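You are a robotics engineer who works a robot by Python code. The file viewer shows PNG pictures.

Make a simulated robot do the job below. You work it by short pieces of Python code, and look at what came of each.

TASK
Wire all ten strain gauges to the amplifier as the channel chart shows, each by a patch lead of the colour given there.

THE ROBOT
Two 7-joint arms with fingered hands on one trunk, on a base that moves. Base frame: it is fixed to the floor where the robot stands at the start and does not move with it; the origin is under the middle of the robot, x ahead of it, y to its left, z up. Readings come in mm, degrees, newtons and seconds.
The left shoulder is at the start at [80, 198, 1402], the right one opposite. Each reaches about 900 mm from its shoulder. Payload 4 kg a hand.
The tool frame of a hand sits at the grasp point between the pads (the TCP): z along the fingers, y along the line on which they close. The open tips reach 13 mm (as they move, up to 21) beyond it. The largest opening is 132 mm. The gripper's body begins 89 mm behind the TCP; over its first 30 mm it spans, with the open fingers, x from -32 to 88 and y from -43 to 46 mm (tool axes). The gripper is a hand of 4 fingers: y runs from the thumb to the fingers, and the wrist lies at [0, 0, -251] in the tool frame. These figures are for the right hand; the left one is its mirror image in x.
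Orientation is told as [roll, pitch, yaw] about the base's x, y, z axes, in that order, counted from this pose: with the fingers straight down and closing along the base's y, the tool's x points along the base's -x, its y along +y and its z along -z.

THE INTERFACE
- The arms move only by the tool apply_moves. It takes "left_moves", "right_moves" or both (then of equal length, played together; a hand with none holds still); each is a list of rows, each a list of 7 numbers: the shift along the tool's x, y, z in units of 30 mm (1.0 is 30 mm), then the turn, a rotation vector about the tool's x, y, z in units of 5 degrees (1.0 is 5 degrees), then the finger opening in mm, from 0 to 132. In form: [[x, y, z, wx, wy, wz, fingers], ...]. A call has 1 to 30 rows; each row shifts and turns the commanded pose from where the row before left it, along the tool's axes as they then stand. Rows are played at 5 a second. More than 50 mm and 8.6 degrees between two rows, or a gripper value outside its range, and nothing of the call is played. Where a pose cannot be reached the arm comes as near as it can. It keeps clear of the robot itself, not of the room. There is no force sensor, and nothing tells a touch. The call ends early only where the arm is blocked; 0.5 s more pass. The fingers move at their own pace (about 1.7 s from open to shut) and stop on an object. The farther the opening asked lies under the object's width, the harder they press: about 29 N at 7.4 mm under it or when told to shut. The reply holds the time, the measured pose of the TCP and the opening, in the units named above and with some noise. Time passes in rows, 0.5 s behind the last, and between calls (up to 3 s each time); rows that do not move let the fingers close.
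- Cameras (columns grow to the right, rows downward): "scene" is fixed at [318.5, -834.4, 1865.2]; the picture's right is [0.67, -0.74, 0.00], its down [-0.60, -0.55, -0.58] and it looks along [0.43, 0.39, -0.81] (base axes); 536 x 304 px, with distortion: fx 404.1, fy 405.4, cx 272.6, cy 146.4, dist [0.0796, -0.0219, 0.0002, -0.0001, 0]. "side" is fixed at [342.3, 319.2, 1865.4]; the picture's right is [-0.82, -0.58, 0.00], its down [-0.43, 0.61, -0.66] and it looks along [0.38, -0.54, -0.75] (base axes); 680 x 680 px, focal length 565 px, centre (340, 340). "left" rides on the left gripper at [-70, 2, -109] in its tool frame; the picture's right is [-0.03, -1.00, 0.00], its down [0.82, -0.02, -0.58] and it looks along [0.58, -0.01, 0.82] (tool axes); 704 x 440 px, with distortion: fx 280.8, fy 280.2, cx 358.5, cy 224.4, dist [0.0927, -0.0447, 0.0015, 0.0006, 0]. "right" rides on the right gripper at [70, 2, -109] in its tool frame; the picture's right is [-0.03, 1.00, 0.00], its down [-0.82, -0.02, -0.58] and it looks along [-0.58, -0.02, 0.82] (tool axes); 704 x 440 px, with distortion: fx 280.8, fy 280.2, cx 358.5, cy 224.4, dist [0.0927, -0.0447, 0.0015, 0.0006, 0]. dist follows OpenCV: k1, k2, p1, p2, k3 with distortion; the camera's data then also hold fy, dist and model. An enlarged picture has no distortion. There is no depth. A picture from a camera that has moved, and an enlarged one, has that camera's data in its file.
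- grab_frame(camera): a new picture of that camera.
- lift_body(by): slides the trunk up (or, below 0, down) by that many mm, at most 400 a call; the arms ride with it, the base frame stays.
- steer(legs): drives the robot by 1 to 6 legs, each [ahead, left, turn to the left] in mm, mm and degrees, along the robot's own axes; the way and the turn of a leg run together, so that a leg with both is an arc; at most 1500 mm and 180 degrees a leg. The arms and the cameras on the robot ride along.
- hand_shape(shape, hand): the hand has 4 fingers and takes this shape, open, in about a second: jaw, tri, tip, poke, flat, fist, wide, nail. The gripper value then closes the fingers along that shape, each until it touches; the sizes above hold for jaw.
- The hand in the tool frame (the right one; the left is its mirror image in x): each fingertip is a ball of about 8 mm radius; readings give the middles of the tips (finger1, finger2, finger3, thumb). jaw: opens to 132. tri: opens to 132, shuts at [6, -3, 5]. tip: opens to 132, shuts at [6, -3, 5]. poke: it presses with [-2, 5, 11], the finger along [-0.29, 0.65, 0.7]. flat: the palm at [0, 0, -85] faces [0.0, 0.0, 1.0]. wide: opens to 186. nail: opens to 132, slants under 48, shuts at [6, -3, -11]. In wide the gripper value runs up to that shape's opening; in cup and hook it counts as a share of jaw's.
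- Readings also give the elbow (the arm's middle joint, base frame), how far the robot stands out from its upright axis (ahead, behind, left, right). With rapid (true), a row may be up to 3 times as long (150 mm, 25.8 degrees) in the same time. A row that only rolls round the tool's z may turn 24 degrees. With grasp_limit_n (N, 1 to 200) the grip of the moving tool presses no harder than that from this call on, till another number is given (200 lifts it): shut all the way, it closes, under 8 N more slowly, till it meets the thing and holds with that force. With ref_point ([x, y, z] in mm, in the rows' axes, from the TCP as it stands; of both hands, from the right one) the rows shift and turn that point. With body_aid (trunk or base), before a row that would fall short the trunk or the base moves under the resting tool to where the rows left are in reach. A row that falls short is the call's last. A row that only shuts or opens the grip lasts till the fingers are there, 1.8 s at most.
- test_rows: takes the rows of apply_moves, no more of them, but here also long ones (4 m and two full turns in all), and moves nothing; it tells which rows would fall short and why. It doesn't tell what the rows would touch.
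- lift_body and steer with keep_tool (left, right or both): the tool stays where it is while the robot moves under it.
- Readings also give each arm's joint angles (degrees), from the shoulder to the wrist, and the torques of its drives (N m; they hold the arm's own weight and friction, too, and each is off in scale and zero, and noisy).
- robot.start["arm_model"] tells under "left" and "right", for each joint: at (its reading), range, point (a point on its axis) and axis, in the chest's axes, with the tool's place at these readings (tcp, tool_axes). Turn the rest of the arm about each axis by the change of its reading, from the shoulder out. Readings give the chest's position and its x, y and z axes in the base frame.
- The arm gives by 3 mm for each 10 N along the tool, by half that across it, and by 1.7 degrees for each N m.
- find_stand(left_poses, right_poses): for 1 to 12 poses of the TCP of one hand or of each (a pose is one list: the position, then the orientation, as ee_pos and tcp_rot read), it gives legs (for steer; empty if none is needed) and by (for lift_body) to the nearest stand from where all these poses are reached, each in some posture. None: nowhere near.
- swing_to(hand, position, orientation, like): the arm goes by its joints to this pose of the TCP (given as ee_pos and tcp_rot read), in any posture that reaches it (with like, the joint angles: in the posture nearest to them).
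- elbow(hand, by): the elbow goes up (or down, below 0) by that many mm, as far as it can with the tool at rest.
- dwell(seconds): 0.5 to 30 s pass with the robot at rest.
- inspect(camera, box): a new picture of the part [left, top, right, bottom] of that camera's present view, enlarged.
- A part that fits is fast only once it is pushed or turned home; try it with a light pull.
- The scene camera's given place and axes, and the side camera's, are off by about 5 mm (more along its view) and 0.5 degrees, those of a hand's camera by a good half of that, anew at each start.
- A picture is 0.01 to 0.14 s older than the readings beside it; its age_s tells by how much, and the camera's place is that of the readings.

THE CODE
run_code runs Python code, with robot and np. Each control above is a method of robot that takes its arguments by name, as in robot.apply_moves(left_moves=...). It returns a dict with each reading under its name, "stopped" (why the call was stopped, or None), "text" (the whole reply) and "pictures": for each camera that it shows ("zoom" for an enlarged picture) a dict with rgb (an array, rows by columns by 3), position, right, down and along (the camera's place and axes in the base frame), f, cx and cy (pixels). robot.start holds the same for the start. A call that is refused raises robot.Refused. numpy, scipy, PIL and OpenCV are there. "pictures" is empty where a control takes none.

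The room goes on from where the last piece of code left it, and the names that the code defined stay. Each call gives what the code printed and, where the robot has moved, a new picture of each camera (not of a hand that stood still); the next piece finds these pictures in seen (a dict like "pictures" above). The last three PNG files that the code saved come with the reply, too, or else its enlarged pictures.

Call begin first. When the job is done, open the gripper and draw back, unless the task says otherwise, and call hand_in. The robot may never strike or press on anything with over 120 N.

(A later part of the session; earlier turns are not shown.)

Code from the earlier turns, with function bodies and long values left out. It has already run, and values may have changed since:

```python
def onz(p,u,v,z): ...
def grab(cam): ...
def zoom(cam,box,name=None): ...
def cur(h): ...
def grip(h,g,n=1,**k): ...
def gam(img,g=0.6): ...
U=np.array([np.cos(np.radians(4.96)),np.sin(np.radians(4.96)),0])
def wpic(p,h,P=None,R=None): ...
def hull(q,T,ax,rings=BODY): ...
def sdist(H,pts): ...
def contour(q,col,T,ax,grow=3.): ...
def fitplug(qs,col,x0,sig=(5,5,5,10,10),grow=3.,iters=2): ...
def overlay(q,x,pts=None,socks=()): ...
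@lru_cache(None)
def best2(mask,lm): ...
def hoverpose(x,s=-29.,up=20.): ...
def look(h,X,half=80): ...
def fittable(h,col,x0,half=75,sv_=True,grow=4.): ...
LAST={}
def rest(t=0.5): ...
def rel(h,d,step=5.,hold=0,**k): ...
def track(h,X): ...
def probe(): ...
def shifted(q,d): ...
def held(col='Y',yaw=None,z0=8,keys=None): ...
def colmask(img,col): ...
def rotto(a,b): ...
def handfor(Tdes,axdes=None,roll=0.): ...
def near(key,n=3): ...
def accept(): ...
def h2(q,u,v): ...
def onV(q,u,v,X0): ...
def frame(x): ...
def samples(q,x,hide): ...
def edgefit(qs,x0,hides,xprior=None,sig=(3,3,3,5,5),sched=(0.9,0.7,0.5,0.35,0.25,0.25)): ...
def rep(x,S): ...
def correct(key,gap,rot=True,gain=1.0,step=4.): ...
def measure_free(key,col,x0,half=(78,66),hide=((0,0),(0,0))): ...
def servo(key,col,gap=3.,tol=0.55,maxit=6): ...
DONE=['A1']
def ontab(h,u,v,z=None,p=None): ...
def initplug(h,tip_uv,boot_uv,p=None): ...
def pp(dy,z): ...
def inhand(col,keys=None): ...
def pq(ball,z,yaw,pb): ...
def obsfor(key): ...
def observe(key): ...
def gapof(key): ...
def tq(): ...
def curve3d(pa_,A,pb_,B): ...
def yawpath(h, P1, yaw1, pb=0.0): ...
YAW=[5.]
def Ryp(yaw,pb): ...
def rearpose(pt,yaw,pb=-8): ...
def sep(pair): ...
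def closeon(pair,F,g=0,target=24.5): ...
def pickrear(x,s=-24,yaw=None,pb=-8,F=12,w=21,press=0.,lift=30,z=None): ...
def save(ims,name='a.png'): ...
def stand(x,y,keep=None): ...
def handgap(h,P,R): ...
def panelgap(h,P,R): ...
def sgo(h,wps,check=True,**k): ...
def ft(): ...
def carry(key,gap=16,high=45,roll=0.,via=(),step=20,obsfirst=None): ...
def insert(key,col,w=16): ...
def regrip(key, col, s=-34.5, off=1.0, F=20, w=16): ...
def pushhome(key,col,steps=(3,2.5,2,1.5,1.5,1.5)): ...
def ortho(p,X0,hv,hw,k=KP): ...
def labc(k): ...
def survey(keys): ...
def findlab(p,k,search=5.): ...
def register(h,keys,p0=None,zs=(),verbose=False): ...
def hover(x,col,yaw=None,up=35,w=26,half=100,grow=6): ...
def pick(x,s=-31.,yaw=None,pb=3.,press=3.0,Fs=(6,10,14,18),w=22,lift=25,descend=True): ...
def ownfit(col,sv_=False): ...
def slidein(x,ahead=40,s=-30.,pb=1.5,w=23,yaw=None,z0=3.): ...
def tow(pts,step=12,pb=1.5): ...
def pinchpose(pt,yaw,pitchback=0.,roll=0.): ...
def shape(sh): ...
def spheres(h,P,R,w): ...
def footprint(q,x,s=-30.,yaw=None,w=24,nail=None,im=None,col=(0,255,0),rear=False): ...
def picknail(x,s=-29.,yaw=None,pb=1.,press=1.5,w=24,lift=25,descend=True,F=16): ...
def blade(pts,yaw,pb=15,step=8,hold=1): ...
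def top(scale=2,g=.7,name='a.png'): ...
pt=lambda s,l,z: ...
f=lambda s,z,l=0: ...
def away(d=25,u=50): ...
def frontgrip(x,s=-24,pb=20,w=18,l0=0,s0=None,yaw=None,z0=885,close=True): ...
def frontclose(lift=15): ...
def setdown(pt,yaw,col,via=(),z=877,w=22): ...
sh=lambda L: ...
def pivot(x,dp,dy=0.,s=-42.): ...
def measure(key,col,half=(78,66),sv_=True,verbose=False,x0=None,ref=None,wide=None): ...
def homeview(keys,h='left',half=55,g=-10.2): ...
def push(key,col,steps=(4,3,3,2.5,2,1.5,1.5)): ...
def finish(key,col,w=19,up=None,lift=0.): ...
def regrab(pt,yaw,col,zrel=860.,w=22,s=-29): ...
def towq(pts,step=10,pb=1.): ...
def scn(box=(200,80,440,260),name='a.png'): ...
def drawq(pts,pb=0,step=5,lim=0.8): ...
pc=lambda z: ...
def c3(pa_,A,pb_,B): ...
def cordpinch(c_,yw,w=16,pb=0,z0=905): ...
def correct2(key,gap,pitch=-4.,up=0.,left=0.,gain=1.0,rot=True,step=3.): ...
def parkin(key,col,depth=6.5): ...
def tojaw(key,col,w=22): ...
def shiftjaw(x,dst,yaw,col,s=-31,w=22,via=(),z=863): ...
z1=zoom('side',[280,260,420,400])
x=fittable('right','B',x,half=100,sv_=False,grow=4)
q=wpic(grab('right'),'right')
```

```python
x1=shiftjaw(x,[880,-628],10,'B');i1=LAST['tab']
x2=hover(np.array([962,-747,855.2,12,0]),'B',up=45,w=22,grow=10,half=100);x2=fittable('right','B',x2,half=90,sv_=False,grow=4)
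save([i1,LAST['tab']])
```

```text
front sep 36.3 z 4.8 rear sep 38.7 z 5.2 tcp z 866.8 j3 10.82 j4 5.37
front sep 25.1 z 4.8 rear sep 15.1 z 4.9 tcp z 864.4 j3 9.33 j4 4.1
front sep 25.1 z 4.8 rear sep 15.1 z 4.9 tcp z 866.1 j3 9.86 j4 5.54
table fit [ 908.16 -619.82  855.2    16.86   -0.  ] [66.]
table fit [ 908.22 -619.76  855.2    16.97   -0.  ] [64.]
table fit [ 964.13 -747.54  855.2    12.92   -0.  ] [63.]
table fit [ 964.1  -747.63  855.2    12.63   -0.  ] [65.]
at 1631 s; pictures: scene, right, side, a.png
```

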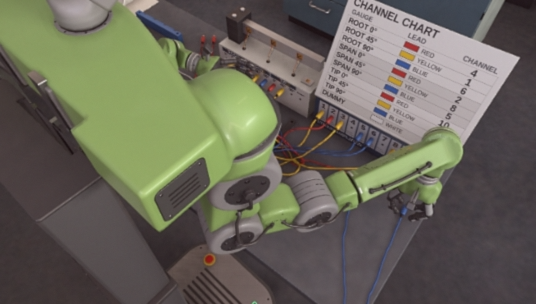

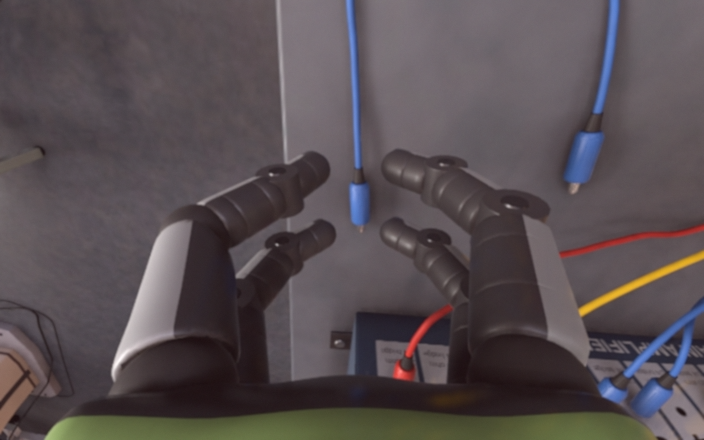

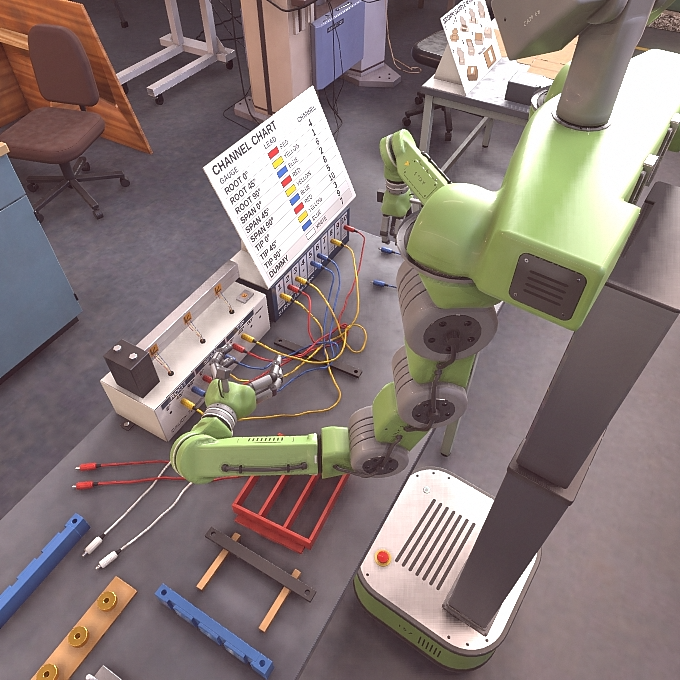

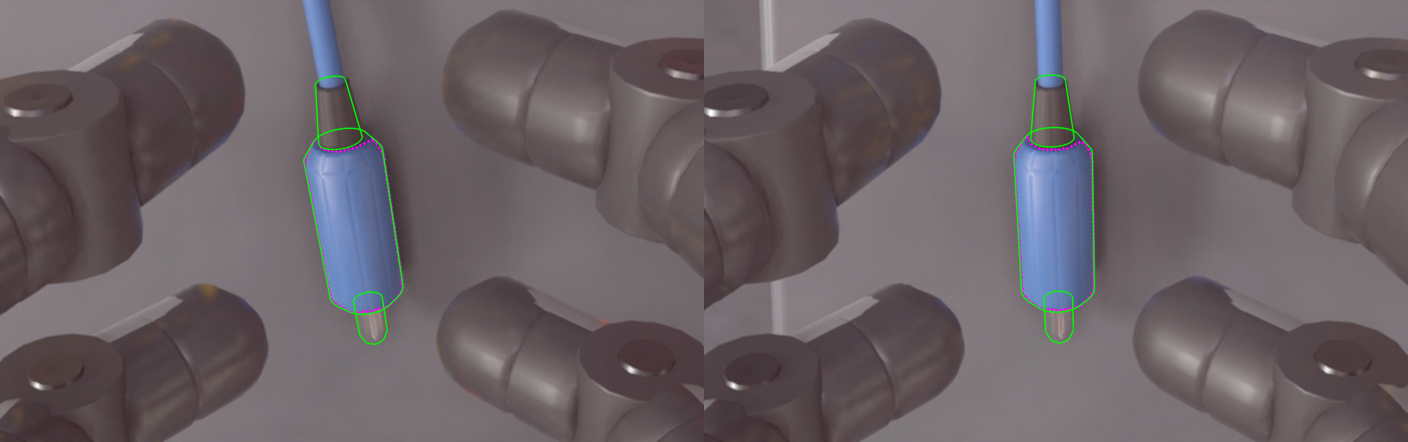

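```python
print(pick(x2,s=-32,pb=1.,press=3.0,Fs=(6,9,12),w=22,lift=15))
a=gam(zoom('right',[230,130,490,292])['rgb'],.7)
rel('right',[-15,45,5],step=8,hold=2);rest(2.0);print(ft())
save([a,gam(zoom('right',[230,130,490,292])['rgb'],.7)])
```

```text
down front sep 38.3 z 5.0 rear sep 38.2 z 5.2 tcp z 864.9 j3 10.99 j4 5.49
pressed front sep 31.2 z 5.3 rear sep 32.5 z 5.5 tcp z 864.3 j3 9.42 j4 4.33
shut front sep 22.8 z 4.8 rear sep 10.1 z 6.1 tcp z 864.3 j3 8.84 j4 4.06
up front sep 22.8 z 4.8 rear sep 10.1 z 6.1 tcp z 875.6 j3 10.75 j4 5.41
True
front sep 22.8 z 4.8 rear sep 10.1 z 6.1 tcp z 882.1 j3 10.85 j4 5.26
at 1646 s; pictures: scene, right, side, a.png
```

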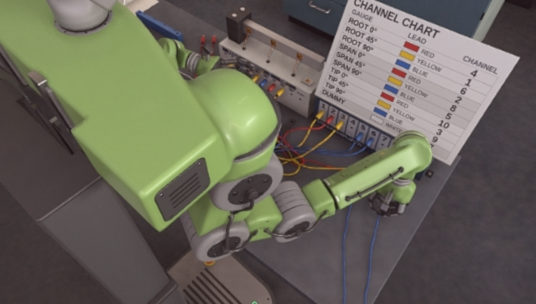

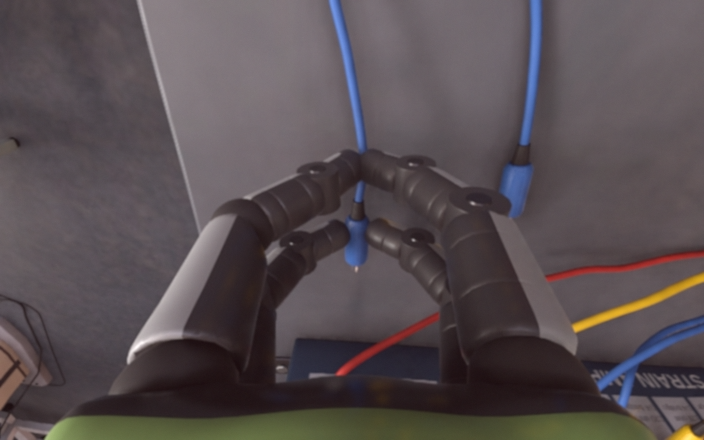

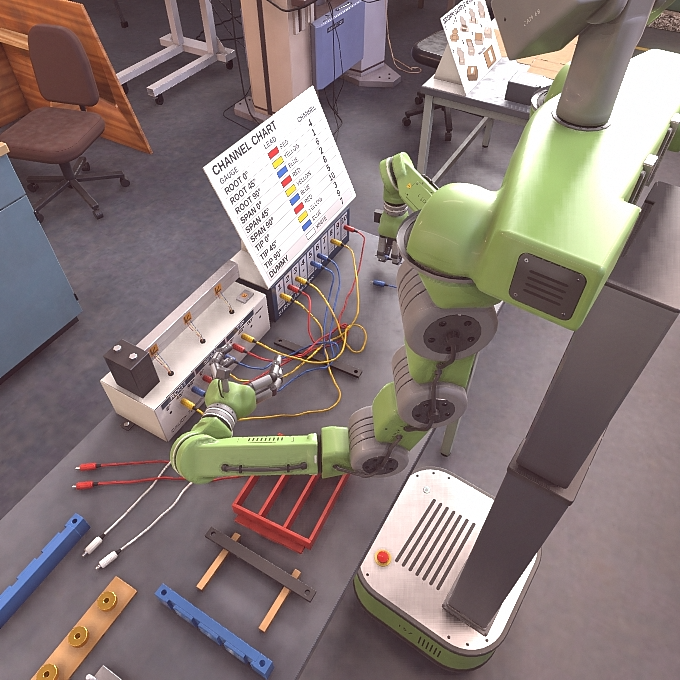

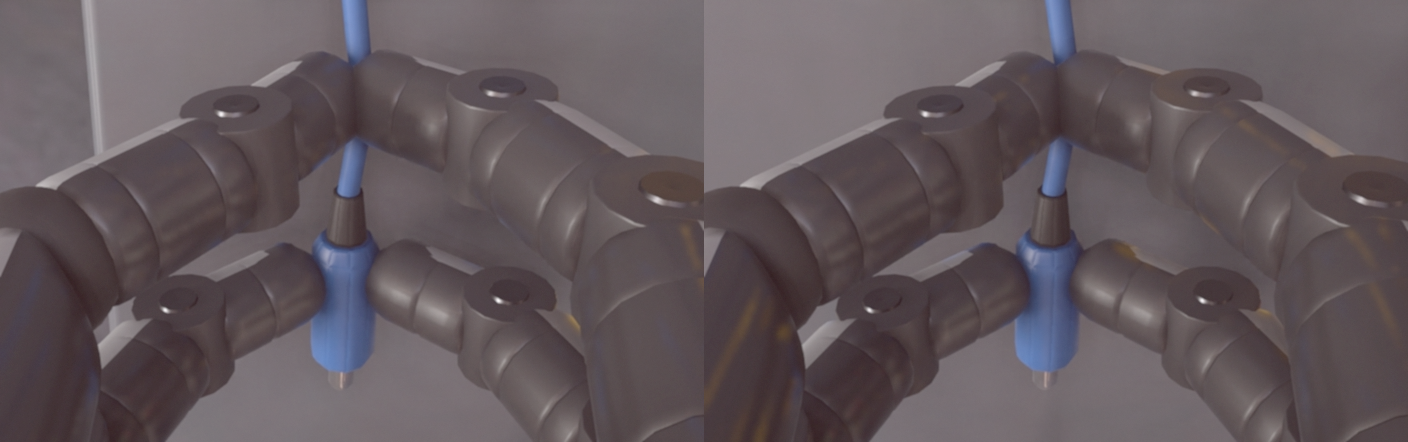

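```python
P,R=cur('right');sgo('right',[(P+[-5,10,70],R)],step=10,hold=0)
carry('A9',roll=0,high=25,obsfirst=False,step=10); measure('A9','B')
```

```text
left [940.5, -525.1, 973.9] [-0.3, -82.1, -69.7] w 91.1 q [-20.3, -3.8, 9.9, 87.4, 93.0, -59.7, 27.0] el [566.8, -185.7, 1026.6]
base [446.7, -368.9, 0.0] chest [448.3, -369.1, 1357.2] t 1654.3
front sep 10.6 z 2.3 rear sep 10.1 z 6.3 tcp z 926.8 j3 11.47 j4 5.38
A9 gap 16.19 left 0.03 up 2.15 yaw -1.37 pitch -1.89 [[30, 0, 18], [15, 11, 18]] tip/tool [-48.6   0.2   6.6] socks A9 7 / A7a8A9a9 8
at 1656 s; pictures: scene, right, left, side, a.png
```

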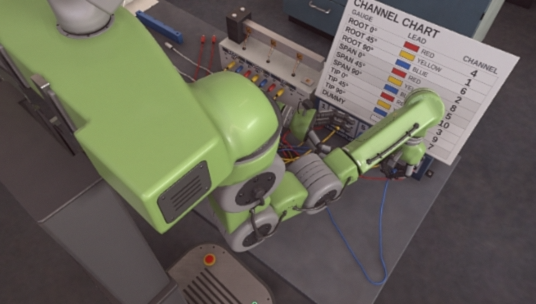

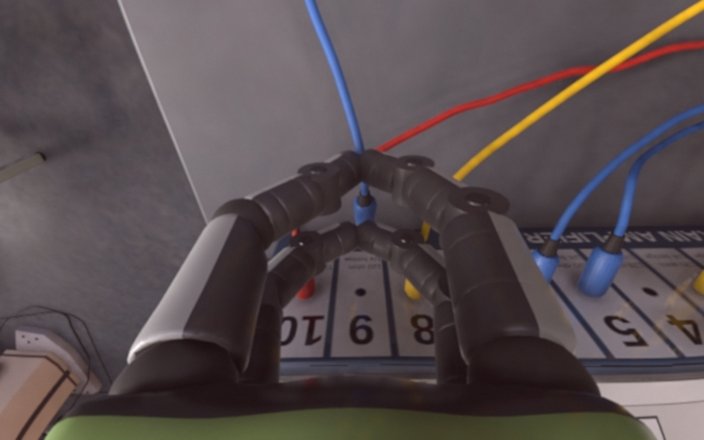

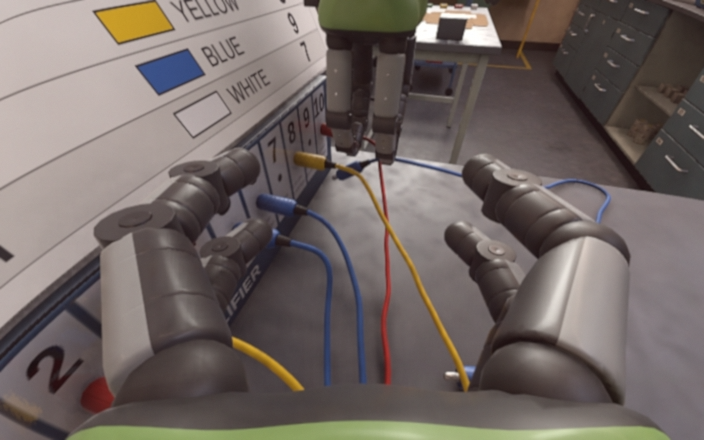

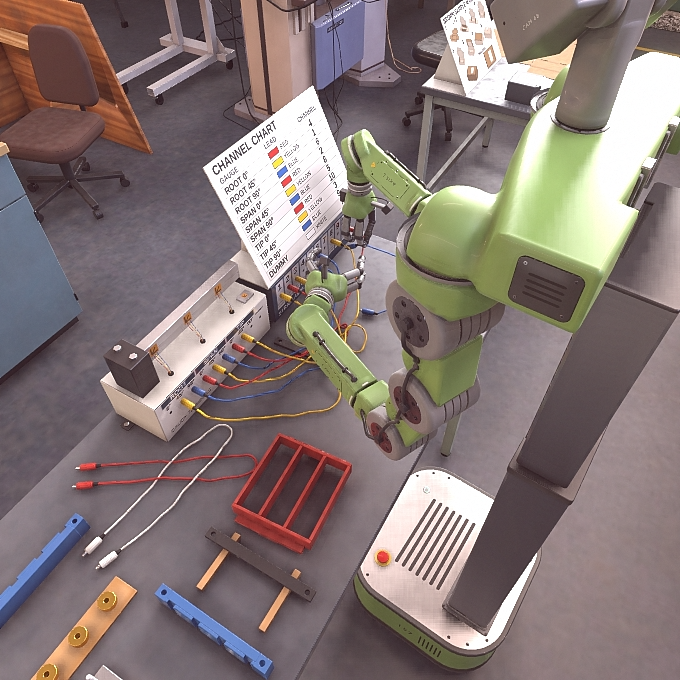

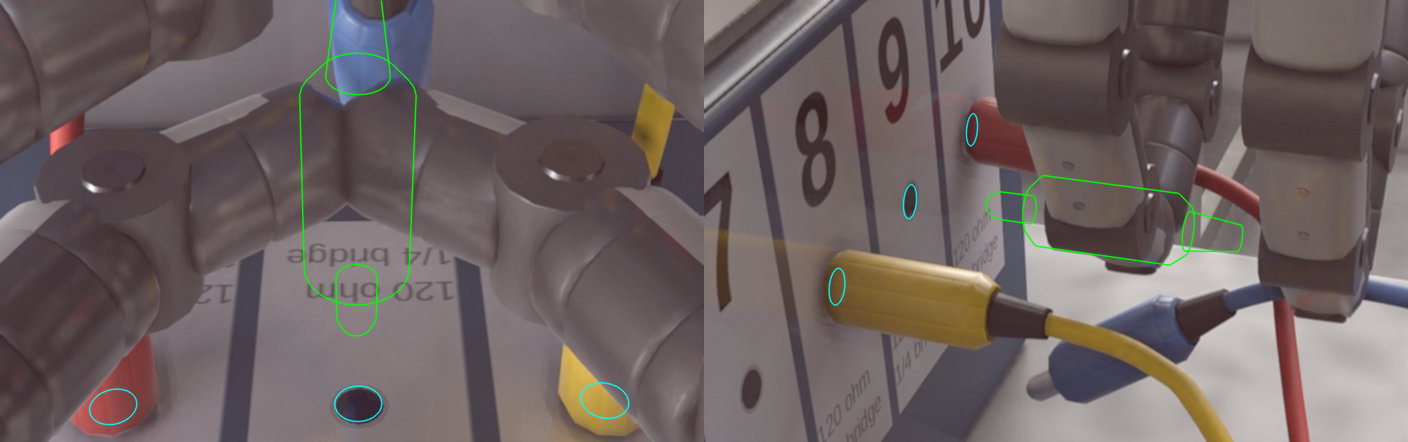

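```python
P,R=cur('right');sgo('right',[(P+[0,0,25],R),(P-50*U+[0,0,60],R)],step=8,hold=0)
observe('A3')
shape('nail');grip('right',22,2)
sgo('right',[pinchpose([925,-685,975],8,0)],step=10,hold=3);YAW[0]=8
q=top();ps=grab('side');pl=wpic(grab('left'),'left')
```

```text
left [924.5, -327.6, 973.0] [-0.2, -82.1, -69.8] w 91.1 q [13.8, -9.6, 12.2, 90.9, 113.4, -101.9, 35.9] el [540.6, -166.7, 1025.9]
base [446.6, -368.9, 0.0] chest [448.3, -369.1, 1357.4] t 1661.8
at 1667 s; pictures: scene, right, left, side, a.png
```

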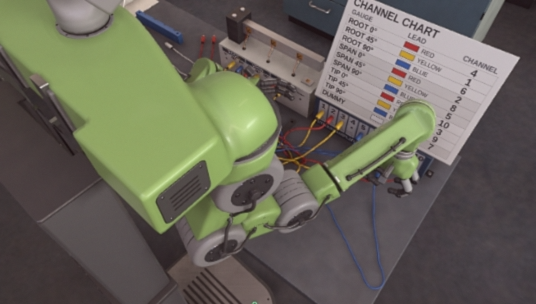

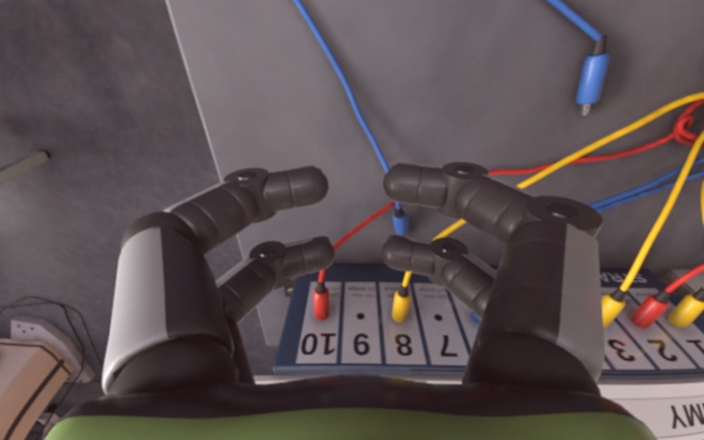

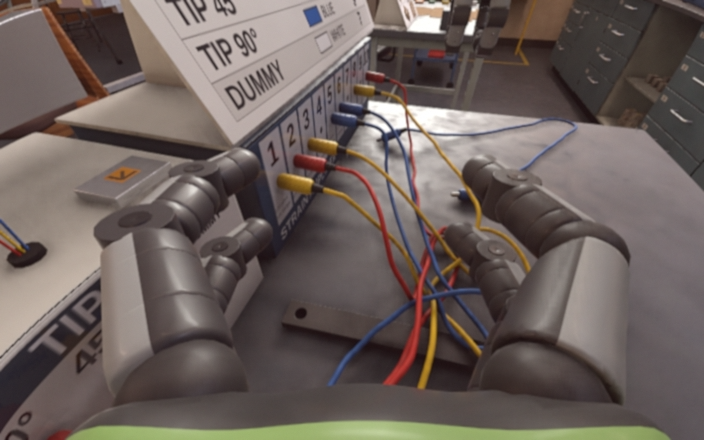

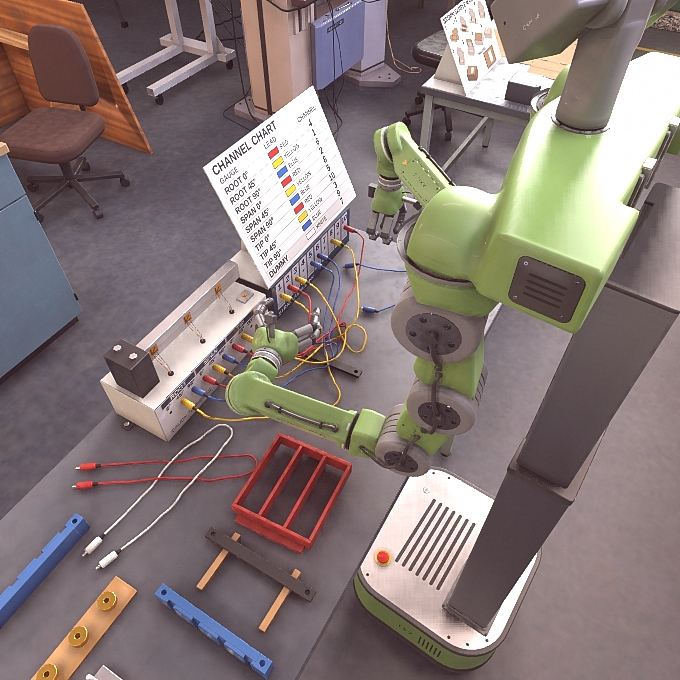

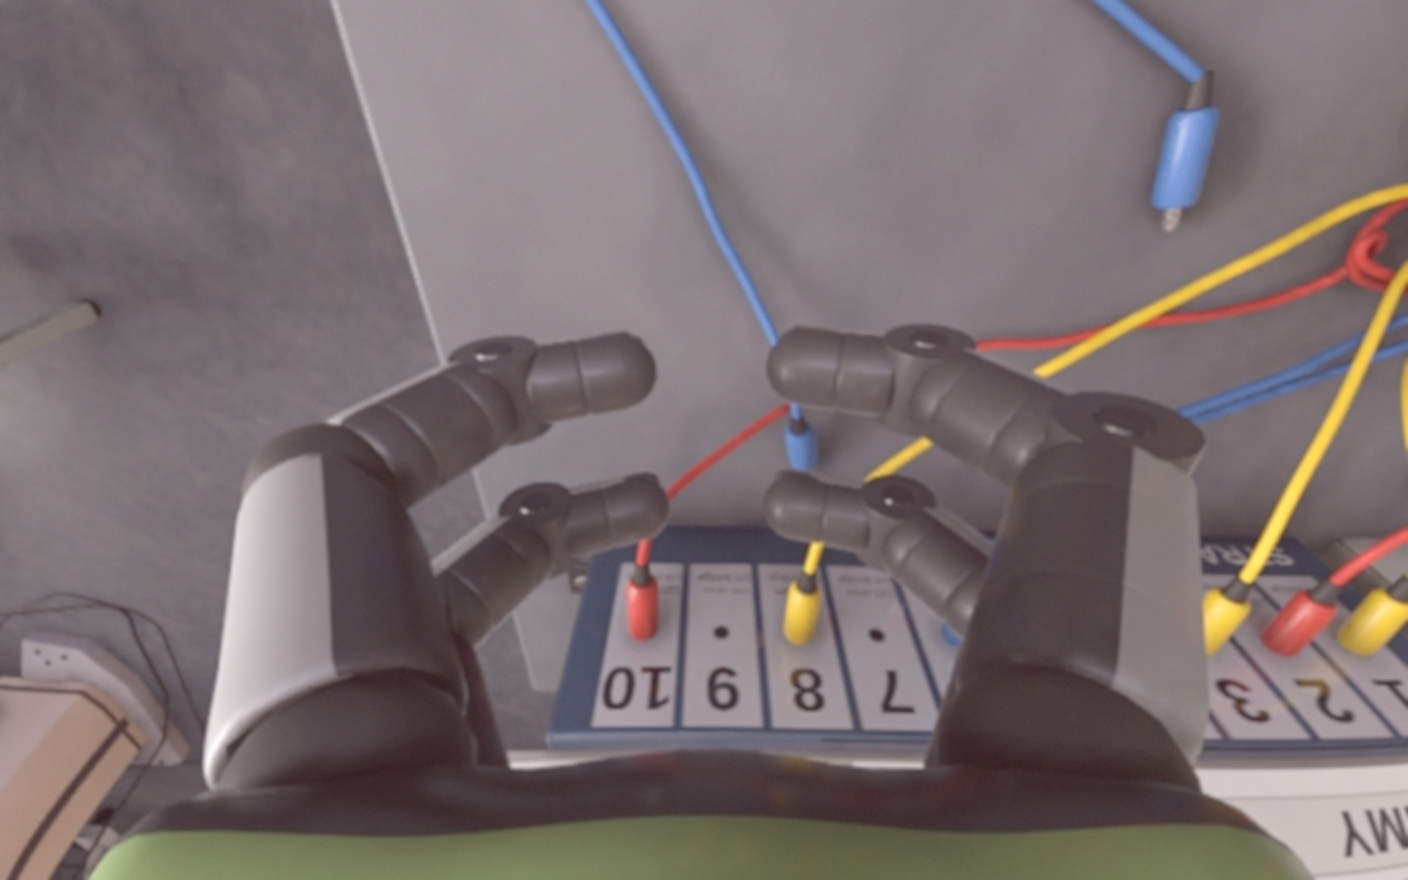

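```python
x0=initplug('right',(585,116),(604,36),q);print(x0,[onz(q,*uv,852).round(0) for uv in [(598,38),(548,0)]])
observe('G9');stand(385,-300,keep='both')
x=hover(x0,'B',up=50,w=22,grow=7,half=95)
q=wpic(grab('right'),'right');save([LAST['tab'],footprint(q,x,-31,w=22)])
```

```text
[ 879.03 -523.22  855.2    17.92    0.  ] [array([ 833., -540.,  852.]), array([ 818., -581.,  852.])]
left [909.3, -138.0, 971.8] [-0.1, -81.9, -70.2] w 91.1 q [41.5, 3.1, 14.4, 73.4, 140.5, -146.3, 56.4] el [593.6, -109.8, 1039.7]
base [446.7, -368.9, 0.0] chest [447.7, -368.1, 1357.5] t 1670.0
base [381.8, -297.5, 0.3]
table fit [ 878.28 -524.67  855.2    18.13   -0.  ] [66.]
at 1675 s; pictures: scene, right, left, side, a.png
```

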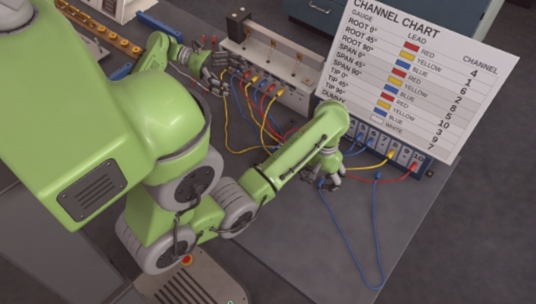

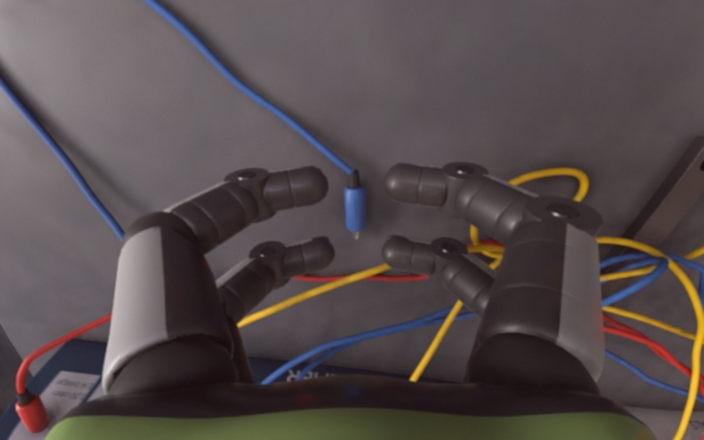

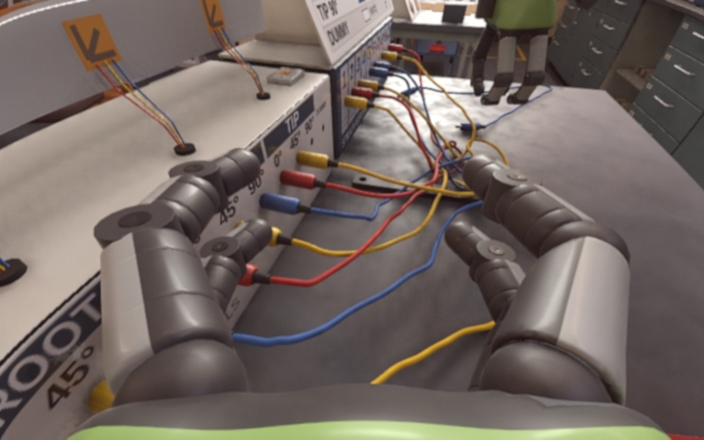

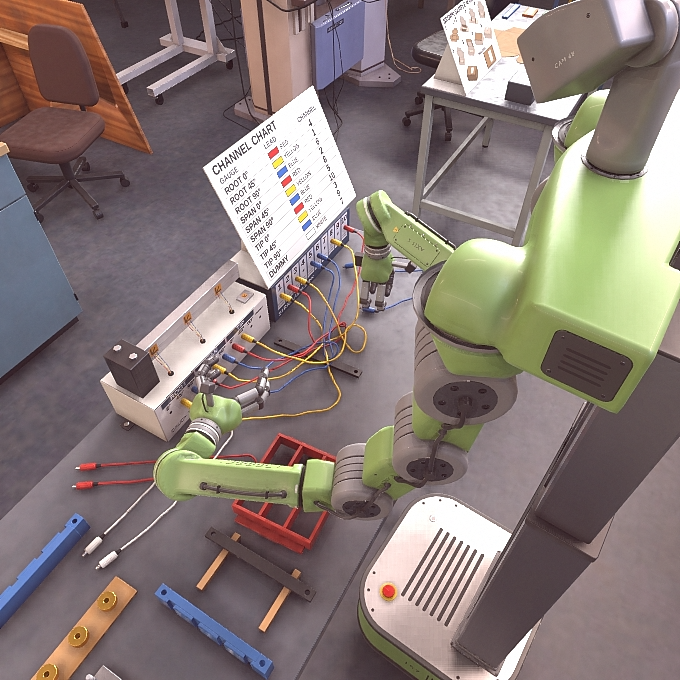

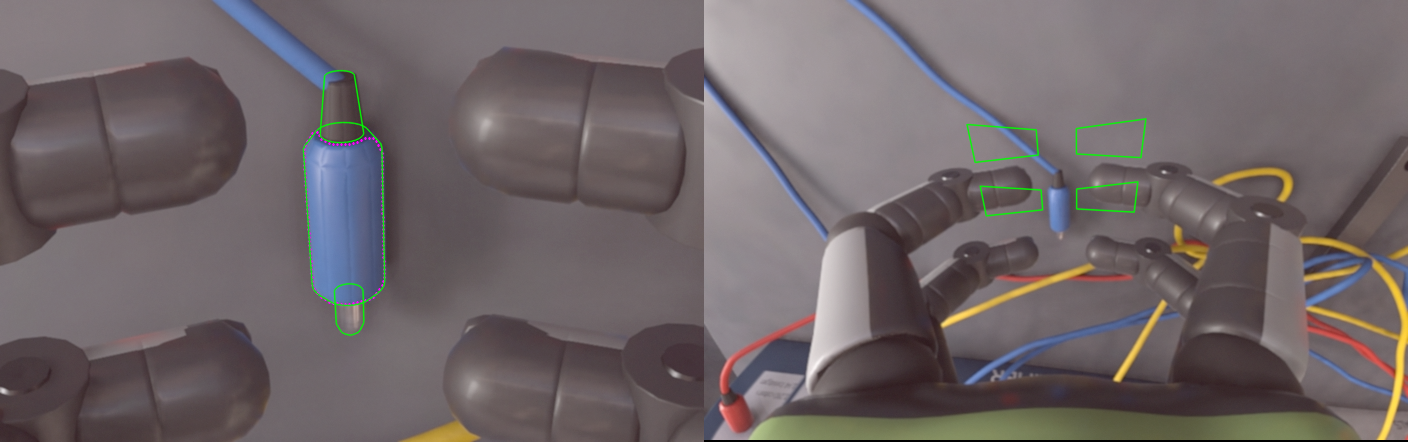

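```python
print(frontgrip(x,s=-29,pb=18,w=20))
x=setdown([822,-556],60,'B',via=[(838,-548,874,30)],z=873);print(x)
```

```text
front sep 35.4 z -10.4 rear sep 35.8 z -10.5 tcp z 857.5 j3 10.98 j4 4.84
front sep 24.5 z -12.1 rear sep 11.4 z -11.7 tcp z 869.2 j3 10.8 j4 4.42
True
front sep 24.5 z -12.1 rear sep 11.4 z -11.7 tcp z 868.6 j3 10.74 j4 5.6
table fit [ 834.55 -533.19  855.2    59.59    0.  ] [43.]
table fit [ 835.69 -533.82  855.2    59.11    0.  ] [46.]
[ 835.69 -533.82  855.2    59.11    0.  ]
at 1692 s; pictures: scene, right, side, a.png
```

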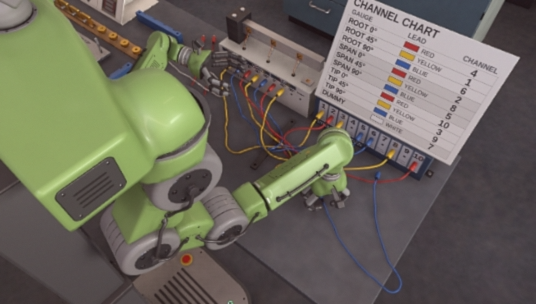

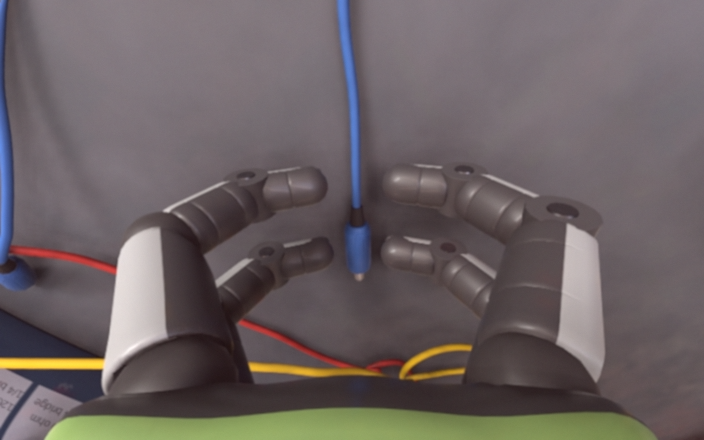

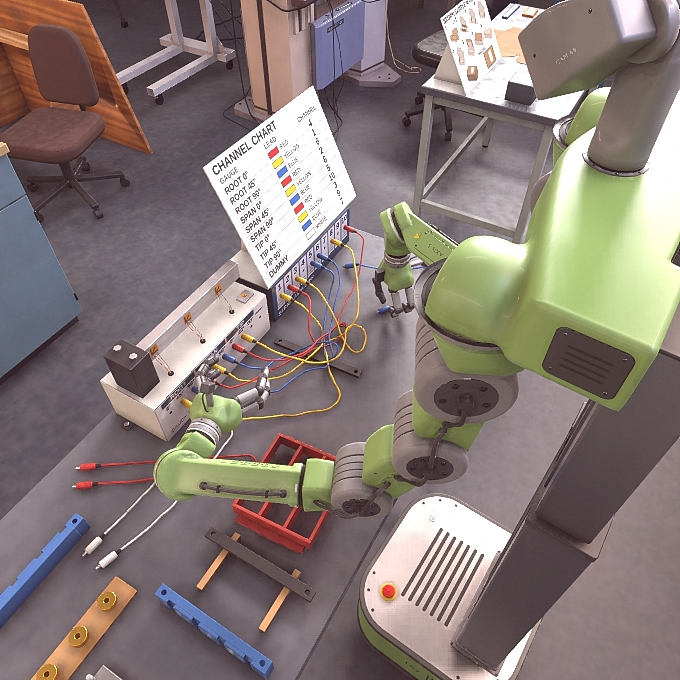

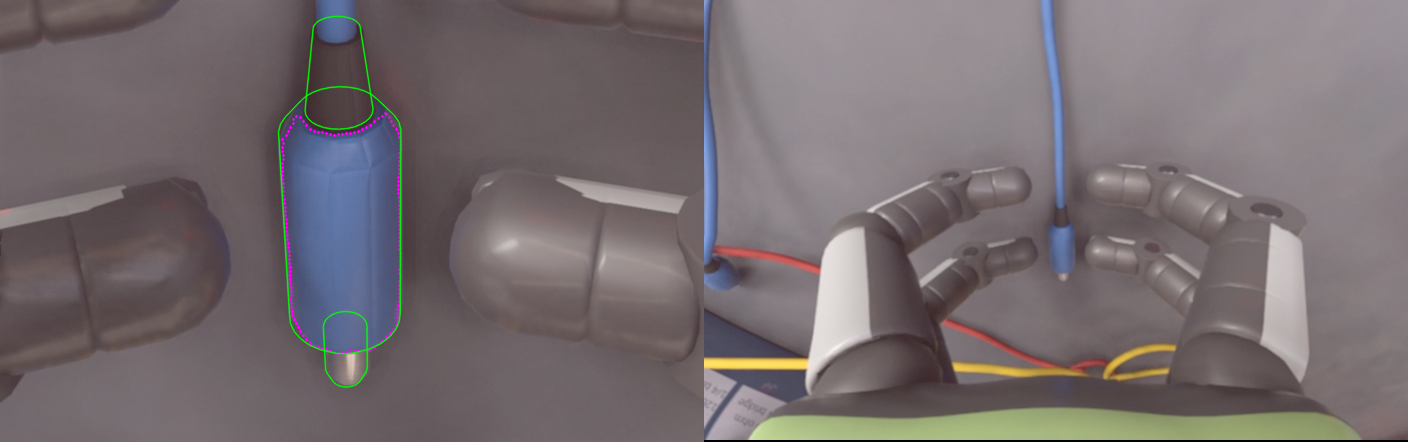

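```python
ok=picknail(x,s=-31,w=22,descend=False);print(ok)
if ok:
    towq([(815,-555,940,50),(835,-500,1010,35)],pb=0,step=14)
    stand(420,-230,keep='both')
    towq([(875,-400,1015,20),(895,-310,1005,5)],pb=0,step=14)
    carry('G9',roll=22,high=40,obsfirst=False); measure('G9','B')
```

```text
down front sep 37.7 z -10.4 rear sep 37.3 z -10.2 tcp z 846.8 j3 10.85 j4 5.27
5N front sep 24.9 z -11.3 rear sep 13.7 z -10.3 tcp z 847.4 j3 9.76 j4 4.97
9N front sep 24.9 z -11.3 rear sep 13.7 z -10.3 tcp z 847.4 j3 9.98 j4 5.35
up front sep 23.8 z -10.6 rear sep 13.7 z -10.3 tcp z 871.6 j3 10.7 j4 5.36
firm front sep 23.4 z -12.2 rear sep 12.5 z -10.1 tcp z 871.6 j3 10.52 j4 5.07
True
(815, -555, 940, 50) sep 23.4/12.5 [0.1, 9.08, 10.36, 5.51, 0.17, -0.12, 0.03]
(835, -500, 1010, 35) sep 23.4/12.5 [0.4, 8.71, 11.12, 4.92, 0.11, 0.11, -0.1]
base [397.5, -275.7, 0.3]
(875, -400, 1015, 20) sep 23.4/12.5 [0.89, 12.97, 11.65, 4.71, -0.1, 0.2, -0.08]
(895, -310, 1005, 5) sep 23.4/12.5 [0.89, 14.36, 11.74, 5.48, 0.13, -0.07, -0.07]
left [906.0, -142.2, 974.2] [-0.1, -81.8, -69.8] w 91.1 q [25.8, 0.9, 12.1, 79.1, 122.5, -119.0, 41.5] el [543.2, -44.7, 1033.3]
base [397.5, -275.6, 0.3] chest [401.1, -273.6, 1356.9] t 1712.4
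front sep 23.4 z -12.2 rear sep 12.5 z -10.1 tcp z 910.7 j3 11.22 j4 5.57
G9 gap 14.10 left -2.51 up 0.34 yaw 1.36 pitch 1.23 [[56, 15, 23], [21, 20, 18]] tip/tool [-49.8   0.4  -8. ] socks G9 5 / g8G9g9G10 6
at 1714 s; pictures: scene, right, left, side, a.png
```

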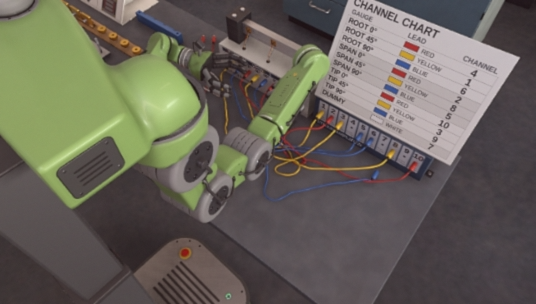

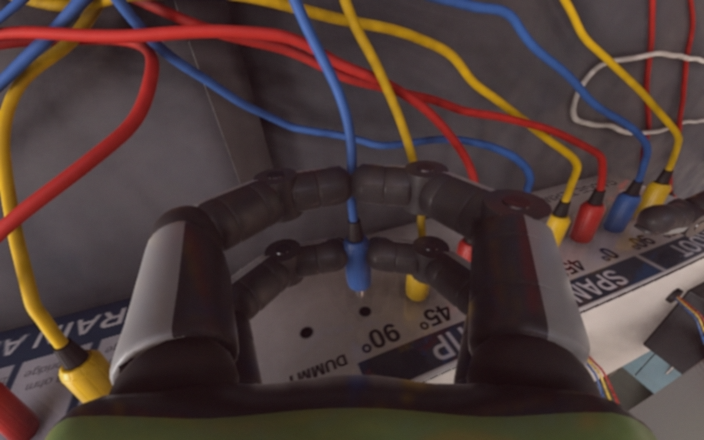

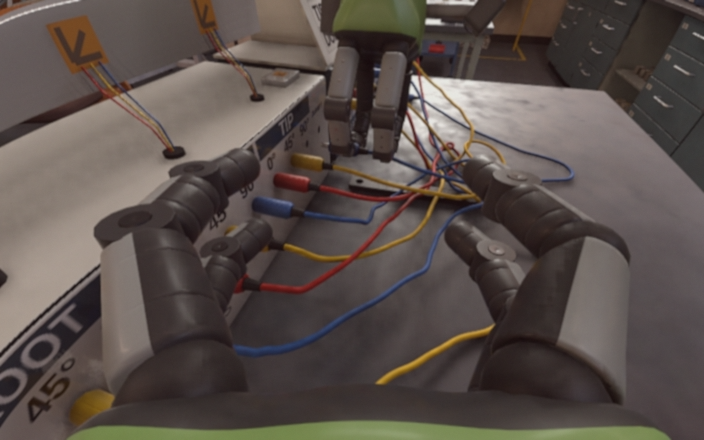

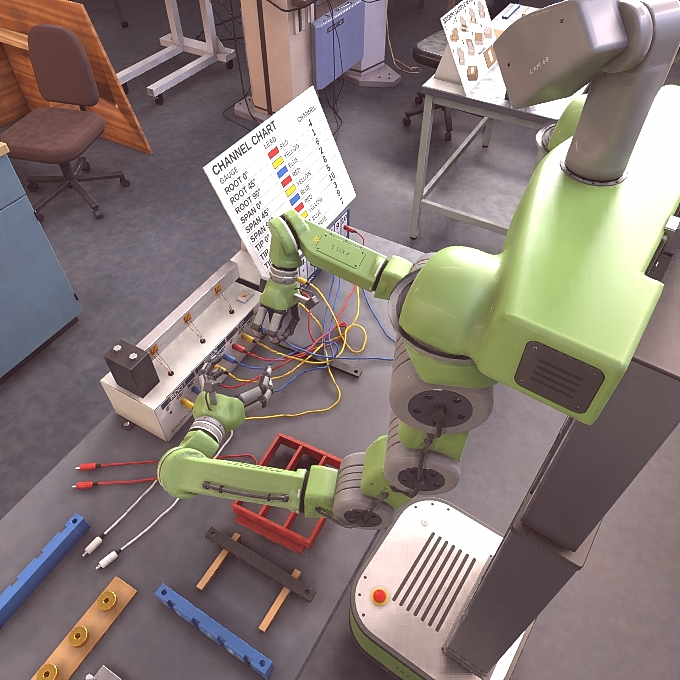

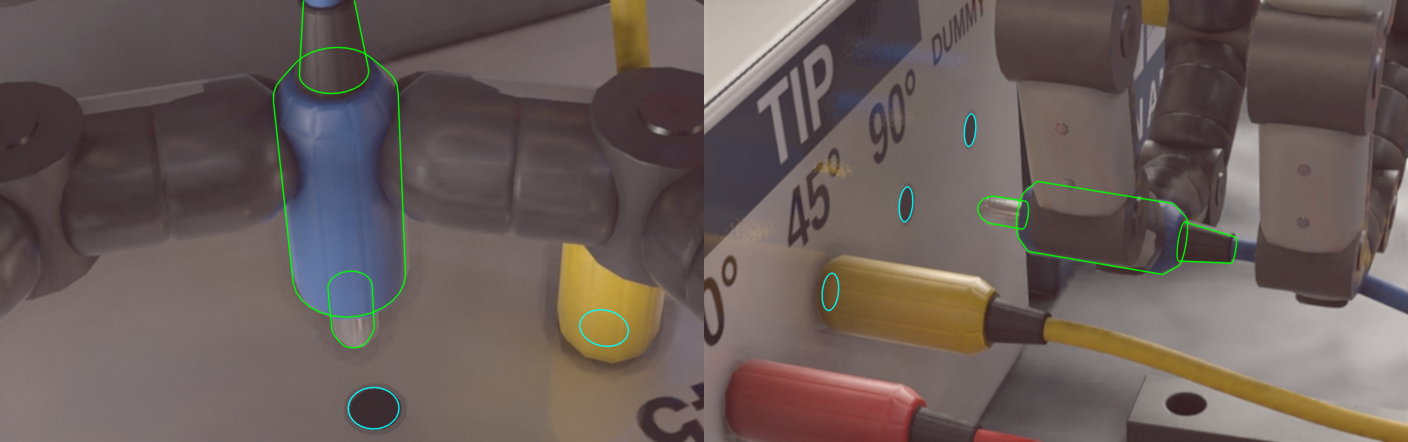

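```python
ok=insert('G9','B',w=22); print(ok,DONE); save(LAST['ims'],'b.png')
if ok:
    away(30,45)
    sgo('right',[pinchpose([900,-420,1020],5,0),pinchpose([900,-610,990],-10,0)],step=20,astep=6,hold=3);YAW[0]=-10
    q=top()
```

```text
G9 gap 6.75 left -0.75 up -0.46 yaw -0.45 pitch 0.09 [[62, 12, 30], [28, 17, 32]] tip/tool [-50.    0.4  -7.9] socks G9 7 / g8G9g9 4
G9 gap 3.01 left 0.01 up -0.70 yaw -0.49 pitch -0.45 [[58, 12, 26], [23, 12, 34]] tip/tool [-50.2   0.3  -7.7] socks  6 / g8G9g9 4
G9 gap 3.46 left 0.72 up 1.49 yaw -0.51 pitch 0.07 [[60, 12, 28], [20, 12, 34]] tip/tool [-50.1   0.4  -7.9] socks  5 / g8G9g9 4
G9 gap 2.58 left -0.43 up -0.96 yaw -0.45 pitch -0.37 [[59, 11, 26], [25, 11, 34]] tip/tool [-50.3   0.4  -7.6] socks  6 / g8G9g9 4
G9 gap 2.91 left 0.48 up 0.74 yaw -0.51 pitch -0.24 [[60, 13, 28], [25, 7, 34]] tip/tool [-50.2   0.4  -7.7] socks  5 / g8G9g9 4
G9 gap 2.96 left 0.39 up 0.54 yaw -0.45 pitch -0.20 [[59, 12, 26], [20, 14, 34]] tip/tool [-50.2   0.4  -7.7] socks  5 / g8G9g9 4
G9 gap -3.33 left 0.08 up -1.32 yaw -0.76 pitch -2.19 [[57, 0, 31], [21, 1, 30]] tip/tool [-51.   -0.1  -6.7] socks  4 / g7g8 2
    cmd 4.0 j2 22.8 j6 -0.07 j1 0.2 sep 23.4
G9 gap -4.58 left -0.27 up -0.12 yaw -1.97 pitch -0.20 [[58, 0, 26], [18, 0, 34]] tip/tool [-50.   -0.5  -8.2] socks  4 / g7g8 2
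    cmd 7.0 j2 23.8 j6 -0.93 j1 0.8 sep 23.4
G9 gap -6.54 left -0.09 up -0.99 yaw -2.52 pitch -0.07 [[58, 0, 32], [14, 0, 29]] tip/tool [-50.6  -0.7  -8.2] socks  4 / g7g8 2
    cmd 10.0 j2 27.4 j6 -1.63 j1 1.1 sep 23.4
G9 gap -9.28 left -0.24 up -0.81 yaw -2.72 pitch -0.22 [[57, 0, 32], [16, 0, 31]] tip/tool [-50.6  -0.8  -8.2] socks  4 / g7 1
    cmd 12.5 j2 26.0 j6 -1.31 j1 0.7 sep 23.4
G9 gap -11.38 left 0.51 up -0.79 yaw -0.11 pitch -0.53 [[60, 0, 21], [21, 0, 28]] tip/tool [-50.7  -0.1  -7.3] socks  4 / g7g8 2
    cmd 14.5 j2 27.5 j6 -2.00 j1 0.4 sep 23.4
G9 gap -9.76 left -0.44 up 0.90 yaw -1.83 pitch 0.28 [[59, 0, 28], [15, 0, 32]] tip/tool [-50.3  -0.4  -8.4] socks  4 / g7 1
   pull j6 1.93
   seat j6 -2.39
G9 gap -10.53 left 0.80 up -1.27 yaw 1.20 pitch -3.51 | gap -9.63 left -0.47 up 0.51 yaw -1.46 pitch 0.37 [[91, 0, 20], [115, 0, 20]]
True ['A1', 'G2', 'A2', 'A5', 'G4', 'G5', 'G6', 'G7', 'A10', 'A6', 'G3', 'A3', 'G8', 'A8', 'G9']
at 1734 s; pictures: scene, right, side, b.png, a.png
```

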